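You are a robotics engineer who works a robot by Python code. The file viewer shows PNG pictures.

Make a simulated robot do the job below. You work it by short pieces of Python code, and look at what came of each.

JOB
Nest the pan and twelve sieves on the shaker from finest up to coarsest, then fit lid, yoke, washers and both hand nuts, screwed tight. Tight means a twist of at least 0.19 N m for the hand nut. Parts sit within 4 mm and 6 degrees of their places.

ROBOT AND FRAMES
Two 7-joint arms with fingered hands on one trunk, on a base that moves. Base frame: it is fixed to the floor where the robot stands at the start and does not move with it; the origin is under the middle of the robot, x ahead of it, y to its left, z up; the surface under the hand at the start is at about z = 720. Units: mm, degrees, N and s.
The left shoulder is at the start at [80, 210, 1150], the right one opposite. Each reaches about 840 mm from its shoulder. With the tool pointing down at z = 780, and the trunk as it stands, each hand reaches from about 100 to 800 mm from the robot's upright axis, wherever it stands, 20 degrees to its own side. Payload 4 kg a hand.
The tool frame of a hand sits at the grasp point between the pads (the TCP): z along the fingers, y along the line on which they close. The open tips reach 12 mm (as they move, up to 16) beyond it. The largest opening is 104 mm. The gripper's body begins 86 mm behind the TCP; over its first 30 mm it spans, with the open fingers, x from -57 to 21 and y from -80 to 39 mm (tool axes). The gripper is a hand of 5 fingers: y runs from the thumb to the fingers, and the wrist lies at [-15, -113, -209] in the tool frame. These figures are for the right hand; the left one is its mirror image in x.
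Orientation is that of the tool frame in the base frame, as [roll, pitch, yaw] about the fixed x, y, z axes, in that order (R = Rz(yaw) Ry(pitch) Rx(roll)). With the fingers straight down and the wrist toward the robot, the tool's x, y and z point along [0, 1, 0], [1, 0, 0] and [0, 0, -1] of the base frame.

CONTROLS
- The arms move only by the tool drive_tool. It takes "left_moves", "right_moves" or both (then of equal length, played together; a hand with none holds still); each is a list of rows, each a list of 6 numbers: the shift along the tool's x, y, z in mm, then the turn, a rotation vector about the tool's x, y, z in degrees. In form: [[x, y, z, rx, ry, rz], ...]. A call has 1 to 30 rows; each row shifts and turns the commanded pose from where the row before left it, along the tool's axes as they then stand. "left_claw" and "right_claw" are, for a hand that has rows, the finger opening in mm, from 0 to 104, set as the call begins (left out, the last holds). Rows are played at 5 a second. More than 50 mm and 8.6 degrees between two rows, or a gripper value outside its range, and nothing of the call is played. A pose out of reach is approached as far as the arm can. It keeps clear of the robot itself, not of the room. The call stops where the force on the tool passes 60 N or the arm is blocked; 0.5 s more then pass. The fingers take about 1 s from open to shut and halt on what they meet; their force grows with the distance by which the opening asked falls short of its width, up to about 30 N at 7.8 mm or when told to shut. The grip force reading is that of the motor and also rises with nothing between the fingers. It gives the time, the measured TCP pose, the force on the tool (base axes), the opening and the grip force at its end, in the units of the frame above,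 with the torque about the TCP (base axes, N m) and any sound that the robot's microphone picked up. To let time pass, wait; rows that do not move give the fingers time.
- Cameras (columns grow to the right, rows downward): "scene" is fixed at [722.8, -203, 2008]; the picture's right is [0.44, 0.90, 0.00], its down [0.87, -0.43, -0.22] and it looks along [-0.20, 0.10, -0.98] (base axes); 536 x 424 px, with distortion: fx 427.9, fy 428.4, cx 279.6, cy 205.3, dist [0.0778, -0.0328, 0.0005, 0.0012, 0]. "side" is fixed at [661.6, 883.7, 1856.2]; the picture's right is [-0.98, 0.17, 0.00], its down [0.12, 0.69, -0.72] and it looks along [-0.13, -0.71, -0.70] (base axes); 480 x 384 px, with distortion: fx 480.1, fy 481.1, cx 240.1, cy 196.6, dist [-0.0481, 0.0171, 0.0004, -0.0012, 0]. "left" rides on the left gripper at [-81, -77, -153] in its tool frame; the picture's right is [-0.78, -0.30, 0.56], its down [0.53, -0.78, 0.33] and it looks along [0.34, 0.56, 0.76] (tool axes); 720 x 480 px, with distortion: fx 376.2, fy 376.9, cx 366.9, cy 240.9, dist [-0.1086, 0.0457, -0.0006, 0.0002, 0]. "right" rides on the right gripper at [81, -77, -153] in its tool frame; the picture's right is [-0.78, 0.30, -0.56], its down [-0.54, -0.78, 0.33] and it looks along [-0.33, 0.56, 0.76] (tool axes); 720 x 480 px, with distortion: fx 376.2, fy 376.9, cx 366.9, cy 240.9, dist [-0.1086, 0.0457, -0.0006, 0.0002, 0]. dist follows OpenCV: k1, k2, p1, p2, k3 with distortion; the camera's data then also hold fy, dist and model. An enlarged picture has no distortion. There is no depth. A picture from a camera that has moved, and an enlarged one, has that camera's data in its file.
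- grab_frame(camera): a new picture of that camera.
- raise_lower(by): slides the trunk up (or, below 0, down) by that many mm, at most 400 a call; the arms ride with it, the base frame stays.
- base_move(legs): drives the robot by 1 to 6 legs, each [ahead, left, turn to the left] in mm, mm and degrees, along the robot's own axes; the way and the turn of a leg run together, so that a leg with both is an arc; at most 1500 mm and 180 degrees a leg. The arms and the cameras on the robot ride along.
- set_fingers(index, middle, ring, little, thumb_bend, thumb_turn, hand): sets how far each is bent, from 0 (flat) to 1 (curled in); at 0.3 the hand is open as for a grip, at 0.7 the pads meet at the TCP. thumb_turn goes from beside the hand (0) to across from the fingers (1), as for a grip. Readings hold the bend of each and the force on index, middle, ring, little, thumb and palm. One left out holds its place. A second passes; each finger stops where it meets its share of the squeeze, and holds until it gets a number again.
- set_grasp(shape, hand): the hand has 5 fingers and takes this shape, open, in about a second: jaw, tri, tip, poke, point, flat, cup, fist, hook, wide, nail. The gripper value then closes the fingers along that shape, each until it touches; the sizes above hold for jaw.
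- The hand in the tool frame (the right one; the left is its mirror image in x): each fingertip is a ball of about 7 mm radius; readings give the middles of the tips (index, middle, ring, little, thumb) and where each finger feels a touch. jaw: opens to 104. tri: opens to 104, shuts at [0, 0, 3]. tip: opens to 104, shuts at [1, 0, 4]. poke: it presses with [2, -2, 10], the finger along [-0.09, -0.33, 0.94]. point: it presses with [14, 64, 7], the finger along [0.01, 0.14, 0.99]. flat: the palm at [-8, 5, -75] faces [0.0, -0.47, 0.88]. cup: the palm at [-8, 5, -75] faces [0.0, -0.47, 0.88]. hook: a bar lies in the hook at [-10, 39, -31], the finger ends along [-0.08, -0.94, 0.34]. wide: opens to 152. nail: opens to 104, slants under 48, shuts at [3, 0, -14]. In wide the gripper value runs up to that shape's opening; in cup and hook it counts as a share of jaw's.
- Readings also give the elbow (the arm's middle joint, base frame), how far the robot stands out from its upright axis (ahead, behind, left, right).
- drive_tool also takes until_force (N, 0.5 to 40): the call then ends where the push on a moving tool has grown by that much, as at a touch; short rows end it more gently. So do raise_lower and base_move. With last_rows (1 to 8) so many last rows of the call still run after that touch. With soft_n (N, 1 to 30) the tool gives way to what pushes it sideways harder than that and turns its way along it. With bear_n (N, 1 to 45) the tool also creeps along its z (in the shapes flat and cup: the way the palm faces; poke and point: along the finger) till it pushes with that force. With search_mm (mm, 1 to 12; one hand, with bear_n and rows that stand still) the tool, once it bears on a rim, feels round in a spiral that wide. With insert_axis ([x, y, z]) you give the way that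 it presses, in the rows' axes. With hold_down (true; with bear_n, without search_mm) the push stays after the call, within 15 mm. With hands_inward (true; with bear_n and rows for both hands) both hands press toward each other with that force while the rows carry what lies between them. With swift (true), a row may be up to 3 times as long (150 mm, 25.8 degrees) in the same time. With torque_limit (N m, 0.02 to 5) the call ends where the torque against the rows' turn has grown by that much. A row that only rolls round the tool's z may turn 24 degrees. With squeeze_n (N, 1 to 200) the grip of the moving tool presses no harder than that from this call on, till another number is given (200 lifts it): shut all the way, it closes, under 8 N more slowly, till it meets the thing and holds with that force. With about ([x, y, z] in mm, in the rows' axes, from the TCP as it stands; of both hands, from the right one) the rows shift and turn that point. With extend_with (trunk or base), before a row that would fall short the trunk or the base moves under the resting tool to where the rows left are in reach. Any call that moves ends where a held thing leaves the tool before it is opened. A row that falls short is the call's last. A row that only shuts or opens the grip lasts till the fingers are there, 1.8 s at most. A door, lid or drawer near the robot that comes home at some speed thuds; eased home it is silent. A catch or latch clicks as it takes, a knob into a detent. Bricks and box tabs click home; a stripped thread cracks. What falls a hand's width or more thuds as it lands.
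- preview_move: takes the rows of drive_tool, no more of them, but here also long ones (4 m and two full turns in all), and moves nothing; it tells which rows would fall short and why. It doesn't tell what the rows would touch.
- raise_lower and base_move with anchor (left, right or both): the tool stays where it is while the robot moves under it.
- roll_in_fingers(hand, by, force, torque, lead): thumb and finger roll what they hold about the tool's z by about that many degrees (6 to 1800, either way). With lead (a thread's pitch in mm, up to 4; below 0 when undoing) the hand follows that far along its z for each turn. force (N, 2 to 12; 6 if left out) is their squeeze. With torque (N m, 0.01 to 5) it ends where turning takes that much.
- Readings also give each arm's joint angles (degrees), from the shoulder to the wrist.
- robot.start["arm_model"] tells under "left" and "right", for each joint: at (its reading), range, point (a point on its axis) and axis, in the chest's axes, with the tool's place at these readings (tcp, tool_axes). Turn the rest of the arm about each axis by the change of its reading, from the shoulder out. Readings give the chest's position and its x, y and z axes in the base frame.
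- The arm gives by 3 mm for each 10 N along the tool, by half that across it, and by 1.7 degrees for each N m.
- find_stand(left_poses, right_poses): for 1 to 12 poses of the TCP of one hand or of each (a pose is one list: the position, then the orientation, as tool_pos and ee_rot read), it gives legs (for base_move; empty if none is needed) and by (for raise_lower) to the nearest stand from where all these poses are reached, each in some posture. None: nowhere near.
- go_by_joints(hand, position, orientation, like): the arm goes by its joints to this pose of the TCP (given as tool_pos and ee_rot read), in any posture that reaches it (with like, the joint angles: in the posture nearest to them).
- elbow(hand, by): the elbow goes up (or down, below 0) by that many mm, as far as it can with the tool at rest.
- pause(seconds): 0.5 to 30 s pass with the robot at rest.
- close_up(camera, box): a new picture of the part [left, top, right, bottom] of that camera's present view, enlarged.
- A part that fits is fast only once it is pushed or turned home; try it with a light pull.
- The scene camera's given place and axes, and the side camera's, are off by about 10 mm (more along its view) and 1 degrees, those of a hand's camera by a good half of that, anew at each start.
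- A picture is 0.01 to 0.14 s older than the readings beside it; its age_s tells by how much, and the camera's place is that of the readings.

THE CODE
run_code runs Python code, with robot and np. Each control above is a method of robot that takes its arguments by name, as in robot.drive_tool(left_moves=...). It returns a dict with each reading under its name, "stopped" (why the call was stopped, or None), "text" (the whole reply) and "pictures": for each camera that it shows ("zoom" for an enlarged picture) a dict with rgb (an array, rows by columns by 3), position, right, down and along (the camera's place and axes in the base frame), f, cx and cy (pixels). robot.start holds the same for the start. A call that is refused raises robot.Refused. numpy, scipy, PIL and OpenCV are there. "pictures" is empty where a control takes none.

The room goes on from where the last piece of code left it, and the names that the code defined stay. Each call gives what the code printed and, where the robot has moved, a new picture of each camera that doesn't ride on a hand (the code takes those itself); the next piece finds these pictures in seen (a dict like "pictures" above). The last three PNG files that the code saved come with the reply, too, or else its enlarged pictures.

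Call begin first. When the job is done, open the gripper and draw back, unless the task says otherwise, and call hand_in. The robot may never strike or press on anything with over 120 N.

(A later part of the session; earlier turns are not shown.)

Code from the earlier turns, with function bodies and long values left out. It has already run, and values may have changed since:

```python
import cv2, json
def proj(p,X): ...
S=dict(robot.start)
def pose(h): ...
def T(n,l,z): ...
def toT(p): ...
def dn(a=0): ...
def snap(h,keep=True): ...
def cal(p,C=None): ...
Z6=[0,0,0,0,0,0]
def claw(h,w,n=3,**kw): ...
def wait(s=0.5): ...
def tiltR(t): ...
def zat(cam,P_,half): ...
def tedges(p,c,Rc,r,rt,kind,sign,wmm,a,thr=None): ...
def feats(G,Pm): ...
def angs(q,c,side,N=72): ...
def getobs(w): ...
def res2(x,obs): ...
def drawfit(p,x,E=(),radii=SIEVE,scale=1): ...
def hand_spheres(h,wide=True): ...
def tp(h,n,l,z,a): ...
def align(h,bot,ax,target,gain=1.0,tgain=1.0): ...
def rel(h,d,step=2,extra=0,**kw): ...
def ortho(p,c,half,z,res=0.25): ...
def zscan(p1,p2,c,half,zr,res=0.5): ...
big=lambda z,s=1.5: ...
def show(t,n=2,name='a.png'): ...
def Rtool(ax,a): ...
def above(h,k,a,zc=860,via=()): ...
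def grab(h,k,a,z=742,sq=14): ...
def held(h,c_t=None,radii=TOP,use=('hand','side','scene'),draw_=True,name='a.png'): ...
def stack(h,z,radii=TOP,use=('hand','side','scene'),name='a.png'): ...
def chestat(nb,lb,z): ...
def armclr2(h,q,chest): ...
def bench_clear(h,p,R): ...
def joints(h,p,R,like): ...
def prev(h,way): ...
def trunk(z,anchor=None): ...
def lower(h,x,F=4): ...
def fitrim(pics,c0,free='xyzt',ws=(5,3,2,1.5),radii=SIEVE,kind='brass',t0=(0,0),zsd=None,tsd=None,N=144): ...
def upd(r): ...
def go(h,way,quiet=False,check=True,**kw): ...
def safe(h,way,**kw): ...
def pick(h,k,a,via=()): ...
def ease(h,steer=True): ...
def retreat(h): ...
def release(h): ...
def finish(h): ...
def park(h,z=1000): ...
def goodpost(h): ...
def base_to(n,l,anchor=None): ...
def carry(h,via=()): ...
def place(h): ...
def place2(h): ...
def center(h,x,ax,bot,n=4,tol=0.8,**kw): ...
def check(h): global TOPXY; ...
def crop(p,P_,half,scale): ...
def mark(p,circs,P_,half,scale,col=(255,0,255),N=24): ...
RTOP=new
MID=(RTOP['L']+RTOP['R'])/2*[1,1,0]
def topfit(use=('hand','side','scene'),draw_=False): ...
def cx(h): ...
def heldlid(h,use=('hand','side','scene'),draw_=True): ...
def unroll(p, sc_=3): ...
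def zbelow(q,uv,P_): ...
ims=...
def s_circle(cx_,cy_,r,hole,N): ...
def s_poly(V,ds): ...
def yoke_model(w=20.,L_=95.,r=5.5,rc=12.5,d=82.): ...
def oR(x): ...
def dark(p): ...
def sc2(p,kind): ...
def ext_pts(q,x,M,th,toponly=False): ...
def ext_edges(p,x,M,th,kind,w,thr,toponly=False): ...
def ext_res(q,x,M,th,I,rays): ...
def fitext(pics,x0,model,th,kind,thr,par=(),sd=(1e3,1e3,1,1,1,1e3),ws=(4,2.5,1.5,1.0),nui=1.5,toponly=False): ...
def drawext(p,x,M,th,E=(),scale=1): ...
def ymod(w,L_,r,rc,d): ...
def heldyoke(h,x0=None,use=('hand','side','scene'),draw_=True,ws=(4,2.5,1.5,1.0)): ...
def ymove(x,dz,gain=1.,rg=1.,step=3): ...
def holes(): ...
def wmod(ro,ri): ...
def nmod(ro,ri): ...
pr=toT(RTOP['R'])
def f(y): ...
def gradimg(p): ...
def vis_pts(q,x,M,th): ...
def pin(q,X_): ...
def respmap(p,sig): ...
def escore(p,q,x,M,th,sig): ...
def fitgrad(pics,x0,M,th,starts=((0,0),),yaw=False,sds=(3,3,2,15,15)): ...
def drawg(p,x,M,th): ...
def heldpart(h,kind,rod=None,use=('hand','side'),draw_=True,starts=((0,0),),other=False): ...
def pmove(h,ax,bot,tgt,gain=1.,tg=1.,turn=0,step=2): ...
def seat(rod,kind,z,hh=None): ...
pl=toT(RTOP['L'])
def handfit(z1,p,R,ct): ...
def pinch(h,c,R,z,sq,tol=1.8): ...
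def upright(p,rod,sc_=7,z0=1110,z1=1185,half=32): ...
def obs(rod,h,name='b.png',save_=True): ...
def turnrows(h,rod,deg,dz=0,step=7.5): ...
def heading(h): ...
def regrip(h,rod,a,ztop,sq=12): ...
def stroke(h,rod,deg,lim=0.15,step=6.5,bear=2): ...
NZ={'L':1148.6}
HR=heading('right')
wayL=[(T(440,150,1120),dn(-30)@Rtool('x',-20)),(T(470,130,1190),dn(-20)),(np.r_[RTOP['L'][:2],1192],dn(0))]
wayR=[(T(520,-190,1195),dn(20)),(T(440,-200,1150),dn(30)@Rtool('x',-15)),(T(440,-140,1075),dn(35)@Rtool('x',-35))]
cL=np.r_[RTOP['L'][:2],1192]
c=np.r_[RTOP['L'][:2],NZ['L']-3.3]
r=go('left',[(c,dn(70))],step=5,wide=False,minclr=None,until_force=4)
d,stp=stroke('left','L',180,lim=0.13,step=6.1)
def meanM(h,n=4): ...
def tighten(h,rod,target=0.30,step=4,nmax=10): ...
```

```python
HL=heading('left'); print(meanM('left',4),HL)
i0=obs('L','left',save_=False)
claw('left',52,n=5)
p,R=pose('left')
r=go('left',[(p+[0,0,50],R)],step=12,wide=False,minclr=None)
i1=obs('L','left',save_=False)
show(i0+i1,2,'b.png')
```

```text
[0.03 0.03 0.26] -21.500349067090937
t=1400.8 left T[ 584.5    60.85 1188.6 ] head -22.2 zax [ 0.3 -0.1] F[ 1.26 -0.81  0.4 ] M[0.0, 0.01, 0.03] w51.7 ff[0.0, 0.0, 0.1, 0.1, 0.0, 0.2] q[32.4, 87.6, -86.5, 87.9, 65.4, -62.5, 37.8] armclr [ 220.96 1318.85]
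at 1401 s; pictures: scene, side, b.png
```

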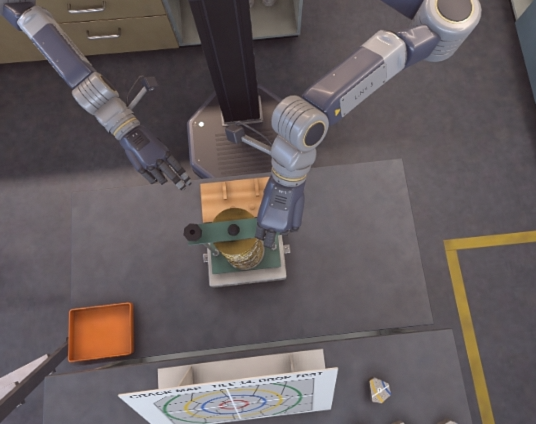

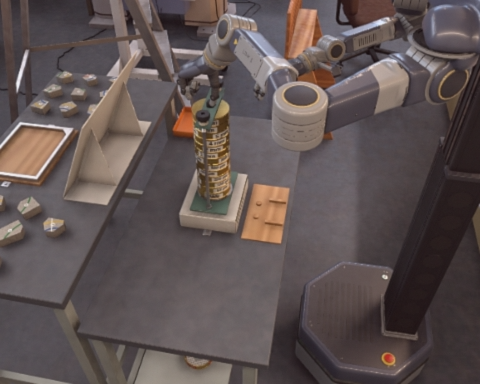

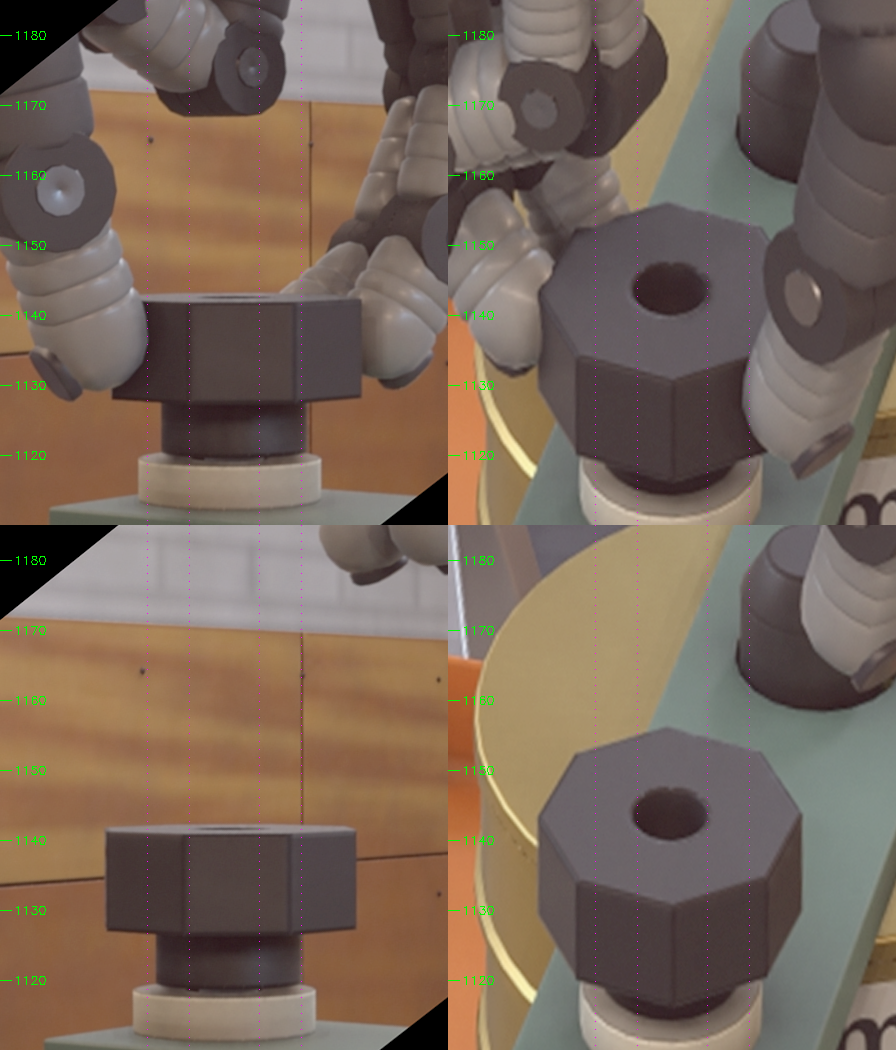

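```python
def to_right():
    safe('left',[(T(470,130,1195),dn(-20)),(T(440,150,1120),dn(-30)@Rtool('x',-20))],wide=False,minclr=None)
    safe('right',[(T(440,-200,1150),dn(30)@Rtool('x',-15)),(T(500,-190,1195),dn(20)),(np.r_[RTOP['R'][:2],1192],dn(HR))],wide=False,minclr=None)
    safe('left',[(T(440,95,1075),dn(-35)@Rtool('x',-35))],wide=False,minclr=None)
def down_on(h,rod,a,sq):
    c=np.r_[RTOP[rod][:2],NZ[rod]-3.3]
    r=go(h,[(c+[0,0,20],dn(a))],step=12,wide=False,minclr=None,quiet=True)
    r=go(h,[(c,dn(a))],step=5,wide=False,minclr=None,until_force=4); assert not r['stopped']
    regrip(h,rod,a,NZ[rod],sq=sq)
to_right()
down_on('right','R',HR+3,28)
print(meanM('right'),S['right_finger forces'],heading('right'))
obs('R','right')
```

```text
t=1403.6 left T[ 440.68  150.56 1119.2 ] head -30.0 zax [17.3 -9.6] F[ 0.29 -0.21  1.  ] M[0.02, -0.02, -0.03] w51.7 ff[0.0, 0.1, 0.1, 0.1, 0.1, 0.1] q[84.1, 67.5, -112.2, 124.2, 33.8, -32.2, 30.2] armclr [ 311.19 1215.21]
t=1406.5 right T[ 583.43 -104.18 1192.1 ] head 18.2 zax [0. 0.] F[-0.49 -0.4  -1.1 ] M[0.02, 0.02, 0.02] w51.7 ff[0.0, 0.1, 0.0, 0.0, 0.1, 0.0] q[33.5, 78.4, -75.5, 89.7, 56.7, -73.6, 35.7] armclr [ 222.57 1263.11]
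t=1408.2 left T[ 439.37   93.81 1075.4 ] head -35.2 zax [ 27.  -18.9] F[-0.42  0.27  0.2 ] M[-0.01, -0.02, -0.02] w51.7 ff[0.0, 0.0, 0.1, 0.0, 0.0, 0.0] q[94.9, 48.9, -127.8, 116.8, 15.2, -12.1, 22.3] armclr [ 291.94 1121.44]
t=1412.6 right T[ 582.11 -103.5  1141.2 ] head 21.1 zax [0.1 0.1] F[ 0.39 -0.18  0.3 ] M[0.01, 0.0, 0.04] w51.7 ff[0.0, 0.0, 0.0, 0.1, 0.0, 0.1] q[34.9, 72.6, -80.0, 89.1, 52.9, -67.2, 33.0] armclr [ 176.96 1234.75]
  grip err [-0.53 -0.01  0.03] w 23.5 [15.1, 10.6, 0.1, 0.0, 27.1, 0.0] F [-0.67 -1.64 -0.2 ]
[ 0.    0.02 -0.  ] [16.8, 13.6, 0.0, 0.0, 28.2, 0.1] 21.19982546698618
at 1421 s; pictures: scene, side, b.png
```

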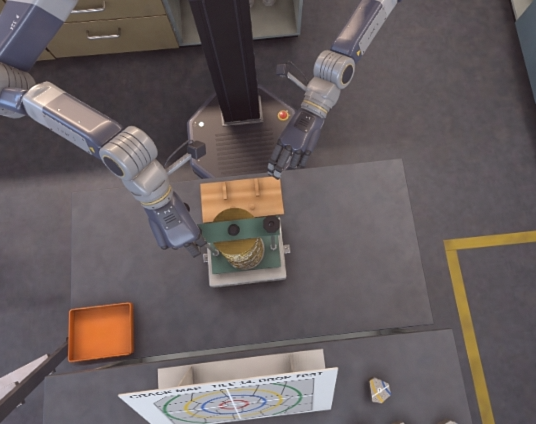

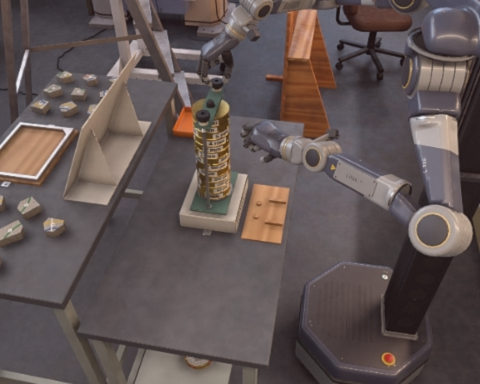

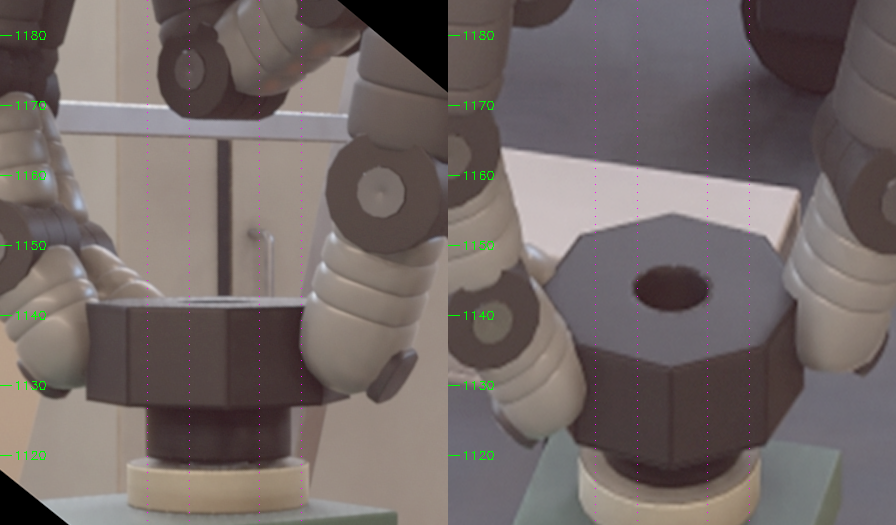

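```python
m=tighten('right','R',target=0.30,nmax=7); print(meanM('right',4))
obs('R','right')
```

```text
head 17.5 M0 [0.04, -0.03, 0.25] M [ 0.02 -0.02  0.23] F [ 0.1  2.3 -0.2] w 23.5 [16.6, 11.9, 0.0, 0.0, 26.8, 0.1] None []
  head 13.7 M0 [0.04, -0.02, 0.27] M [0.03 0.   0.28] F [-0.6  1.2  0.2] w 23.3 [16.7, 11.3, 0.0, 0.0, 27.8, 0.0] None []
  head 9.8 M0 [0.03, 0.03, 0.35] M [ 0.01 -0.    0.33] F [-0.1  0.5  0.2] w 23.3 [17.0, 10.8, 0.0, 0.1, 28.3, 0.1] None []
[0.   0.01 0.33]
at 1430 s; pictures: scene, side, b.png
```

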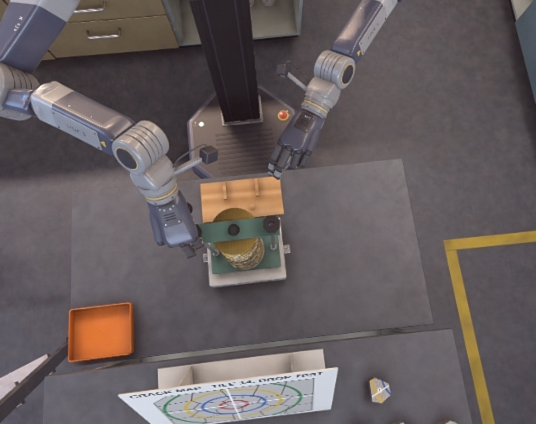

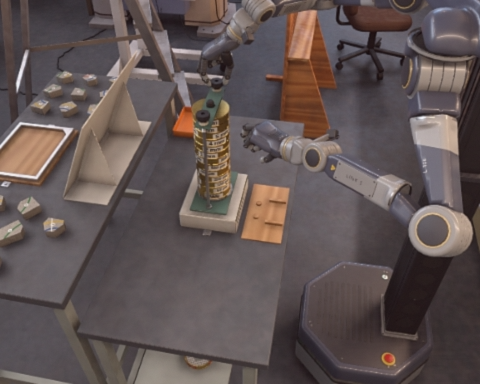

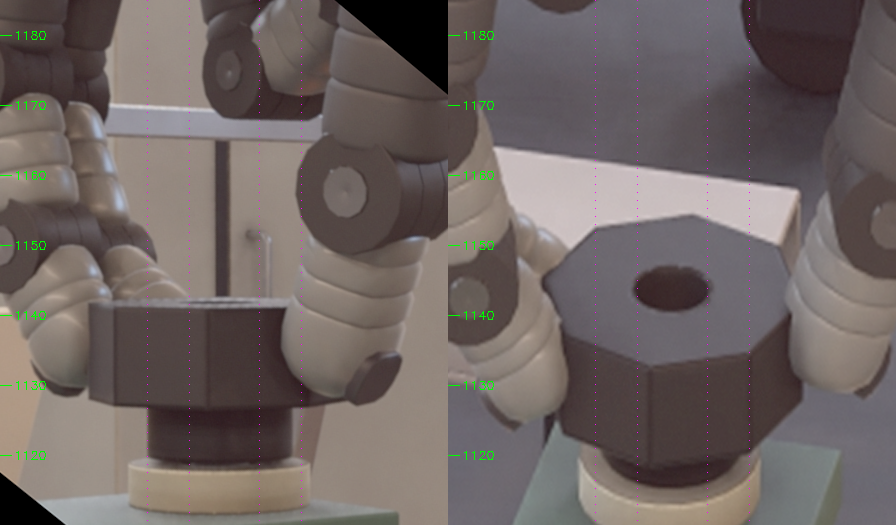

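```python
HR=heading('right')
claw('right',52,n=5)
p,R=pose('right')
r=go('right',[(p+[0,0,52],R)],step=12,wide=False,minclr=None)
iR=obs('R','right',save_=False)
def to_left():
    safe('right',wayR[:2],wide=False,minclr=None)
    safe('left',[(T(440,150,1120),dn(-30)@Rtool('x',-20)),(T(470,130,1195),dn(-20)),(np.r_[RTOP['L'][:2],1192],dn(HL))],wide=False,minclr=None)
    safe('right',wayR[2:],wide=False,minclr=None)
to_left()
down_on('left','L',HL+2,28)
print(meanM('left'),S['left_finger forces'],heading('left'))
iL=obs('L','left',save_=False)
show(iR+iL,2,'b.png')
```

```text
t=1434.0 right T[ 582.56 -105.57 1190.8 ] head 9.2 zax [0.  0.4] F[-0.42 -0.58  0.1 ] M[0.02, 0.01, 0.0] w52.1 ff[0.0, 0.1, 0.0, 0.1, 0.0, 0.0] q[31.7, 78.6, -75.8, 90.8, 51.7, -78.0, 47.0] armclr [ 222.67 1262.29]
t=1436.2 right T[ 437.21 -198.24 1153.  ] head 29.9 zax [12.9  7.2] F[-0.49  0.46 -0.6 ] M[-0.01, 0.01, 0.01] w52.1 ff[0.0, 0.0, 0.1, 0.1, 0.0, 0.1] q[85.8, 57.3, -92.1, 126.2, 54.6, -55.6, 8.3] armclr [ 320.58 1166.62]
t=1439.5 left T[ 584.67   58.99 1192.8 ] head -21.4 zax [-0.2  0.1] F[ 0.6   0.12 -0.2 ] M[0.0, -0.02, -0.03] w51.7 ff[0.0, 0.0, 0.0, 0.0, 0.0, 0.0] q[31.6, 88.3, -85.2, 87.5, 66.2, -64.5, 38.2] armclr [ 223.66 1315.84]
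t=1441.8 right T[ 439.15 -140.61 1073.2 ] head 35.3 zax [26.7 18.5] F[ 0.01 -0.32 -0.1 ] M[-0.02, 0.0, -0.02] w52.1 ff[0.1, 0.0, 0.0, 0.0, 0.1, 0.0] q[101.1, 48.0, -127.0, 116.1, 46.0, -12.2, -10.1] armclr [ 289.86 1118.34]
t=1445.2 left T[ 584.9    56.94 1138.9 ] head -19.2 zax [-0.  -0.4] F[ 0.37 -0.71 -0.7 ] M[-0.02, 0.01, 0.0] w51.7 ff[0.0, 0.0, 0.1, 0.0, 0.0, 0.0] q[31.4, 82.3, -90.4, 87.3, 58.1, -60.0, 43.3] armclr [ 175.5 1287.7]
  grip err [ 0.2  -1.66 -0.5 ] w 25.3 [9.1, 11.6, 0.1, 0.0, 18.7, 0.1] F [ 0.46 -1.22  0.5 ]
[-0.02 -0.03  0.01] [9.1, 11.6, 0.0, 0.0, 18.8, 0.0] -19.699301866881488
at 1453 s; pictures: scene, side, b.png
```

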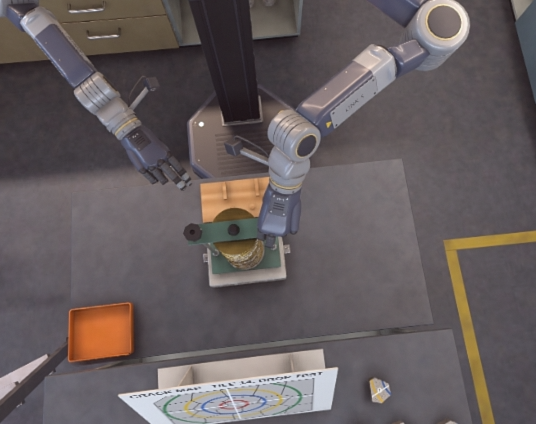

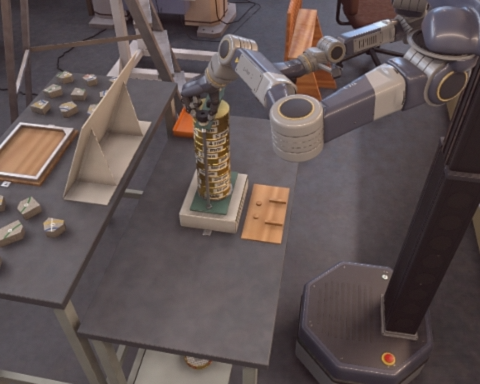

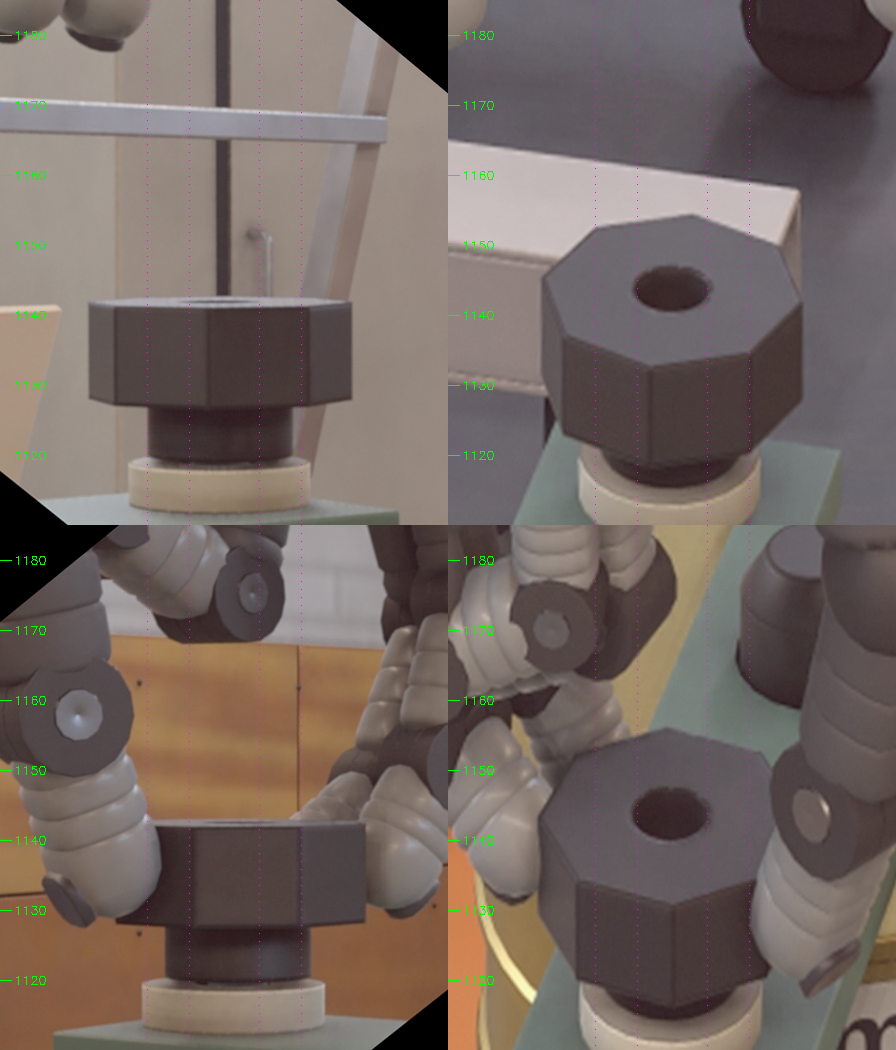

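```python
m=tighten('left','L',target=0.31,step=3,nmax=5); print(meanM('left',4))
obs('L','left')
```

```text
head -22.2 M0 [-0.04, -0.03, 0.09] M [-0.04 -0.04  0.08] F [ 1.4 -2.1  0.1] w 24.1 [12.4, 14.1, 0.1, 0.0, 26.6, 0.1] None []
  head -25.3 M0 [0.0, 0.0, 0.2] M [-0.03  0.01  0.26] F [-1.  -1.5  0.5] w 23.6 [12.0, 14.3, 0.0, 0.0, 28.7, 0.1] None []
  head -28.1 M0 [0.01, 0.01, 0.35] M [-0.02  0.01  0.33] F [-1.6 -2.8 -0.1] w 23.7 [11.8, 15.5, 0.0, 0.0, 29.9, 0.1] None []
[-0.01 -0.01  0.35]
at 1462 s; pictures: scene, side, b.png
```

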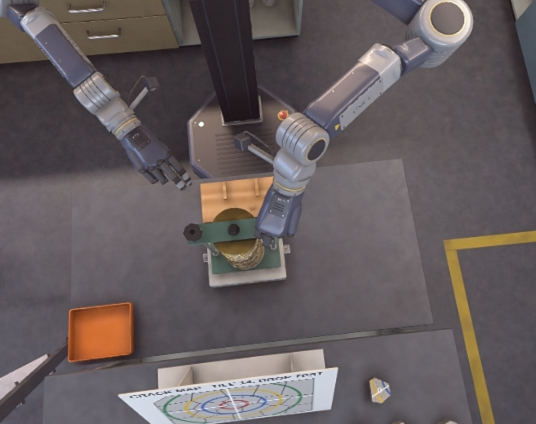

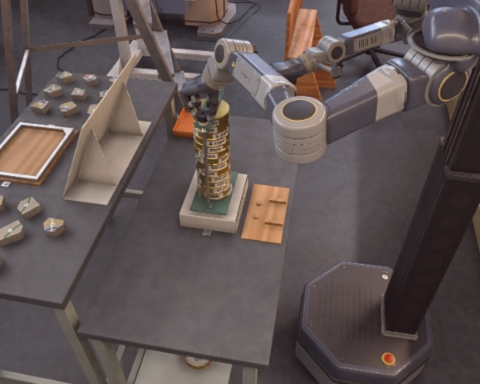

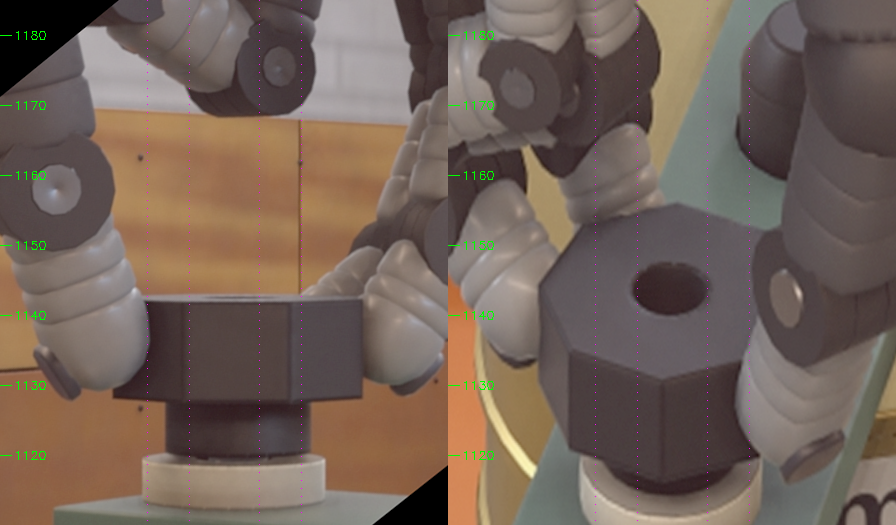

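```python
claw('left',52,n=5)
p,R=pose('left')
r=go('left',[(p+[0,0,55],R)],step=12,wide=False,minclr=None)
safe('left',[(T(470,130,1195),dn(-20)),(T(420,190,1120),dn(-30)@Rtool('x',-20)),(T(400,170,1020),dn(-35)@Rtool('x',-35))],wide=False,minclr=None)
safe('right',[(T(400,-215,1020),dn(35)@Rtool('x',-35))],wide=False,minclr=None)
a=snap('left',False); b=snap('right',False)
c=zat('side',MID*[1,1,0]+[0,0,960],110); d=zat('scene',MID*[1,1,0]+[0,0,1000],70)
show([a['rgb'],b['rgb']],2,'a.png')
show([c['rgb'],d['rgb']],2,'b.png')
```

```text
t=1466.2 left T[ 583.32   60.3  1193.6 ] head -28.7 zax [0.3 0.4] F[ 0.21 -0.56 -0.3 ] M[0.04, 0.03, -0.03] w52.7 ff[0.1, 0.1, 0.0, 0.1, 0.0, 0.1] q[33.1, 88.4, -85.3, 86.6, 71.0, -61.2, 28.0] armclr [ 226.18 1318.62]
t=1470.1 left T[ 401.51  169.66 1021.2 ] head -34.6 zax [ 26.7 -18.9] F[-0.09  0.82  0.8 ] M[0.01, 0.0, 0.01] w52.7 ff[0.1, 0.0, 0.0, 0.0, 0.0, 0.0] q[100.3, 63.0, -139.6, 108.3, 38.3, 11.9, 3.5] armclr [ 360.42 1066.13]
t=1471.8 right T[ 399.23 -214.58 1020.5 ] head 35.1 zax [26.7 19. ] F[0.06 0.13 0.1 ] M[-0.01, 0.0, 0.02] w52.1 ff[0.0, 0.1, 0.0, 0.1, 0.0, 0.0] q[96.5, 69.5, -142.2, 106.8, 48.9, 19.4, -2.1] armclr [ 361.14 1064.76]
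at 1472 s; pictures: scene, side, a.png, b.png
```

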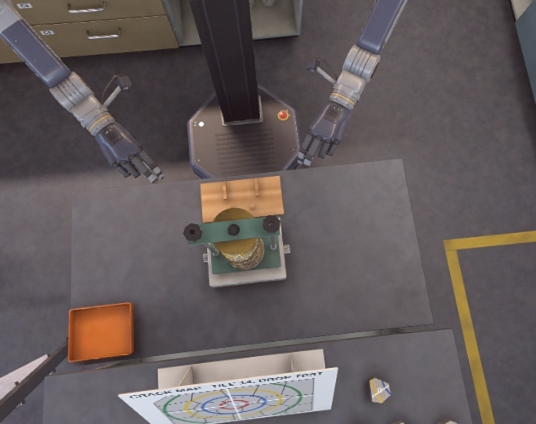

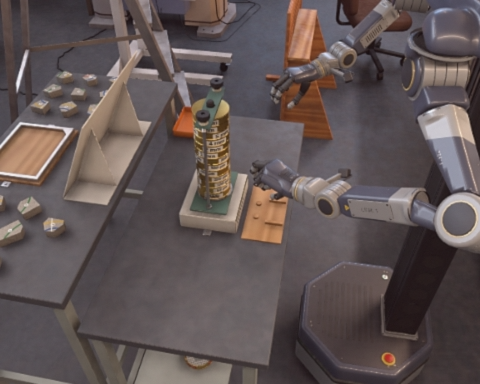

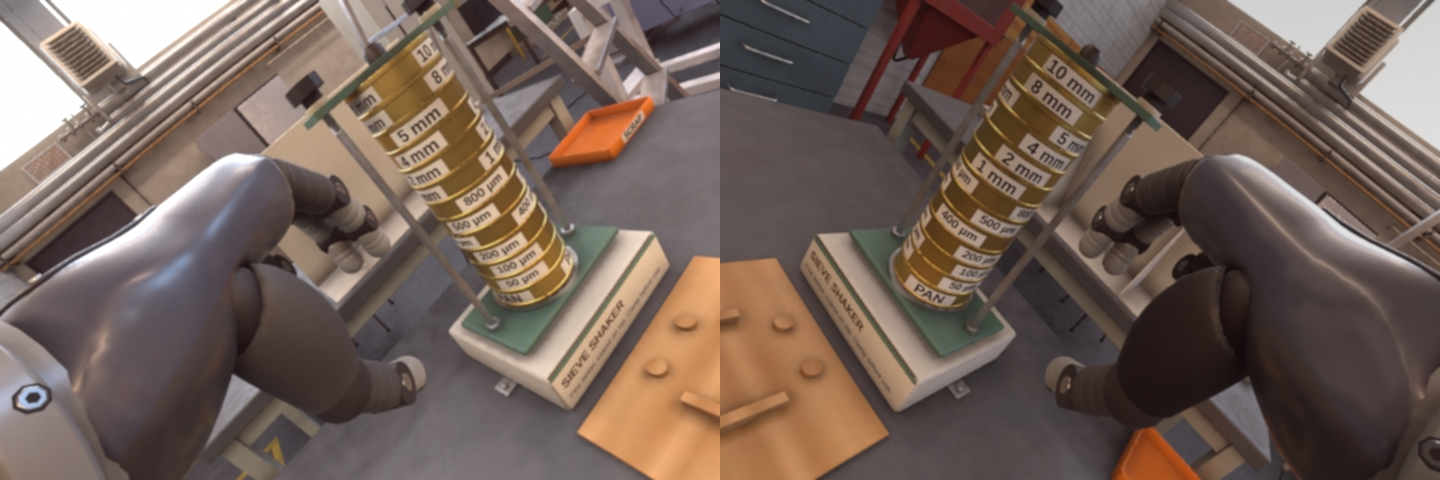

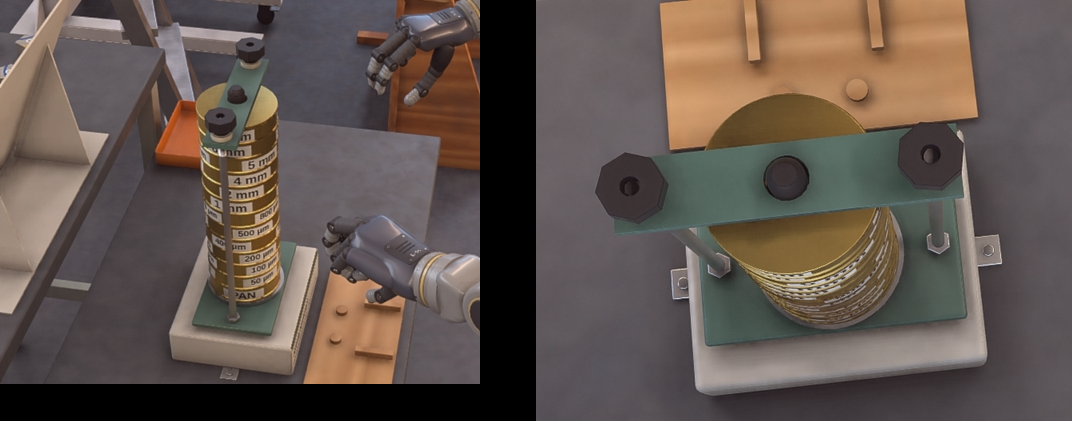

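```python
def upr(p,sc_=2.2,z0=730,z1=1165,half=125):
    q=cal(p); c=MID*[1,1,0]; d=(c-q['position'])*[1,1,0]; d/=np.linalg.norm(d); e=np.array([d[1],-d[0],0])
    zz=np.arange(z1,z0,-1/sc_); ss=np.arange(-half,half,1/sc_); Z,Sx=np.meshgrid(zz,ss,indexing='ij')
    uv=proj(q,c+Sx.ravel()[:,None]*e+Z.ravel()[:,None]*[0,0,1]).reshape(Z.shape+(2,)).astype(np.float32)
    I=cv2.remap(p['rgb'],uv[...,0],uv[...,1],cv2.INTER_CUBIC)
    return (255*(I/255.)**0.8).astype(np.uint8)
safe('left',[(T(380,120,1030),dn(-28)@Rtool('x',-45))],wide=False,minclr=None)
safe('right',[(T(380,-165,1030),dn(28)@Rtool('x',-45))],wide=False,minclr=None)
pl=zat('left',MID*[1,1,0]+[0,0,960],260); pr=zat('right',MID*[1,1,0]+[0,0,960],260)
show([upr(pl),upr(pr)],2,'a.png')
ims=[]
for rod in 'LR':
    c=RTOP[rod]+[0,0,-10]
    ims+= [upright(zat('left' if rod=='L' else 'right',c,70),rod,z0=1090,z1=1155),upright(zat('side',c,20),rod,z0=1090,z1=1155)]
show(ims,2,'b.png')
```

```text
Traceback (most recent call last):
  File "code138", line 7, in <module>
    safe('left',[(T(380,120,1030),dn(-28)@Rtool('x',-45))],wide=False,minclr=None)
    ~~~~^^^^^^^^^^^^^^^^^^^^^^^^^^^^^^^^^^^^^^^^^^^^^^^^^^^^^^^^^^^^^^^^^^^^^^^^^^
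  File "code51", line 5, in safe
    if 'every row' not in t: raise Exception(t)
                             ^^^^^^^^^^^^^^^^^^
Exception: left hand would fall short: row 1 (row 1: joint 1, 3 at its end (1 is at the shoulder); short by 26.0 mm and 6.0 degrees; another posture of the arm reaches the last pose; with extend_with the robot looks for a place from which the rows are in reach)
at 1472 s; pictures: scene, side
```

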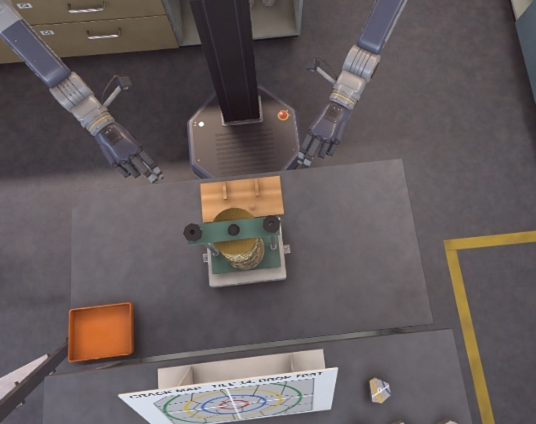

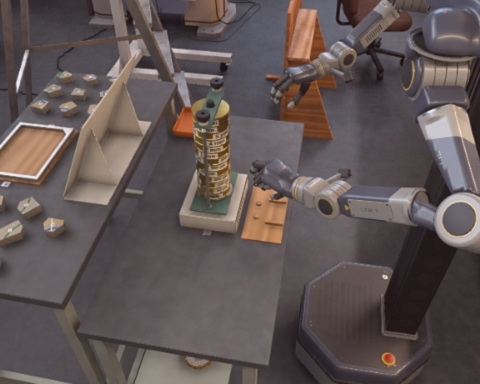

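```python
pl=zat('left',MID*[1,1,0]+[0,0,960],260); pr=zat('right',MID*[1,1,0]+[0,0,960],260)
show([upr(pl),upr(pr)],2,'a.png')
ims=[]
for rod in 'LR':
    c=RTOP[rod]+[0,0,-10]
    ims+= [upright(zat('left' if rod=='L' else 'right',c,70),rod,z0=1090,z1=1155),upright(zat('side',c,20),rod,z0=1090,z1=1155)]
show(ims,2,'b.png')
```

```text
at 1472 s; pictures: a.png, b.png
```

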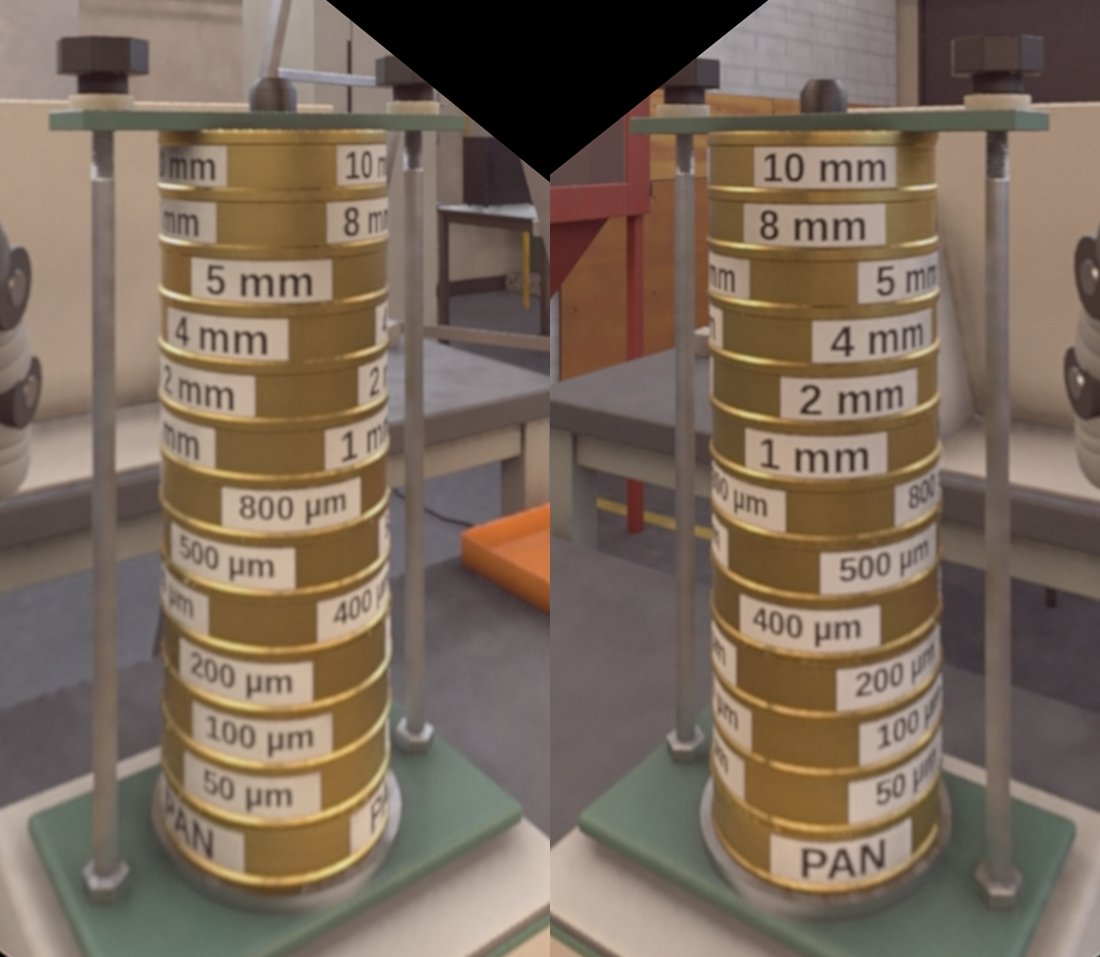

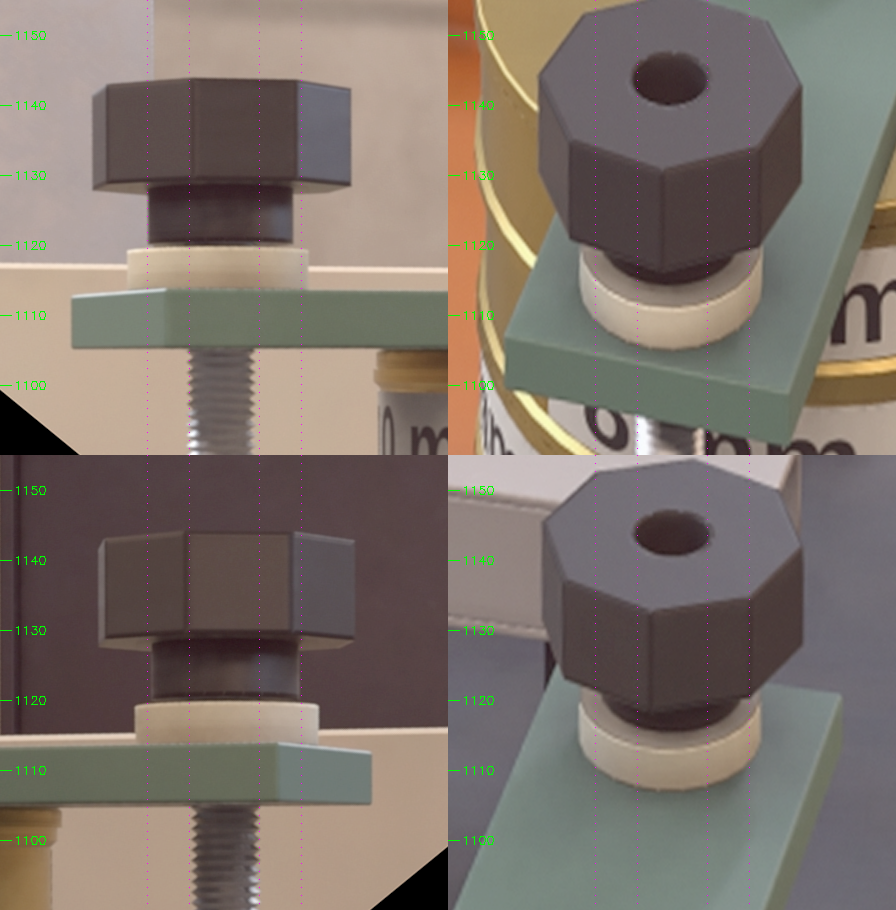

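Request:
hand_in()

```text
Handed in.
```

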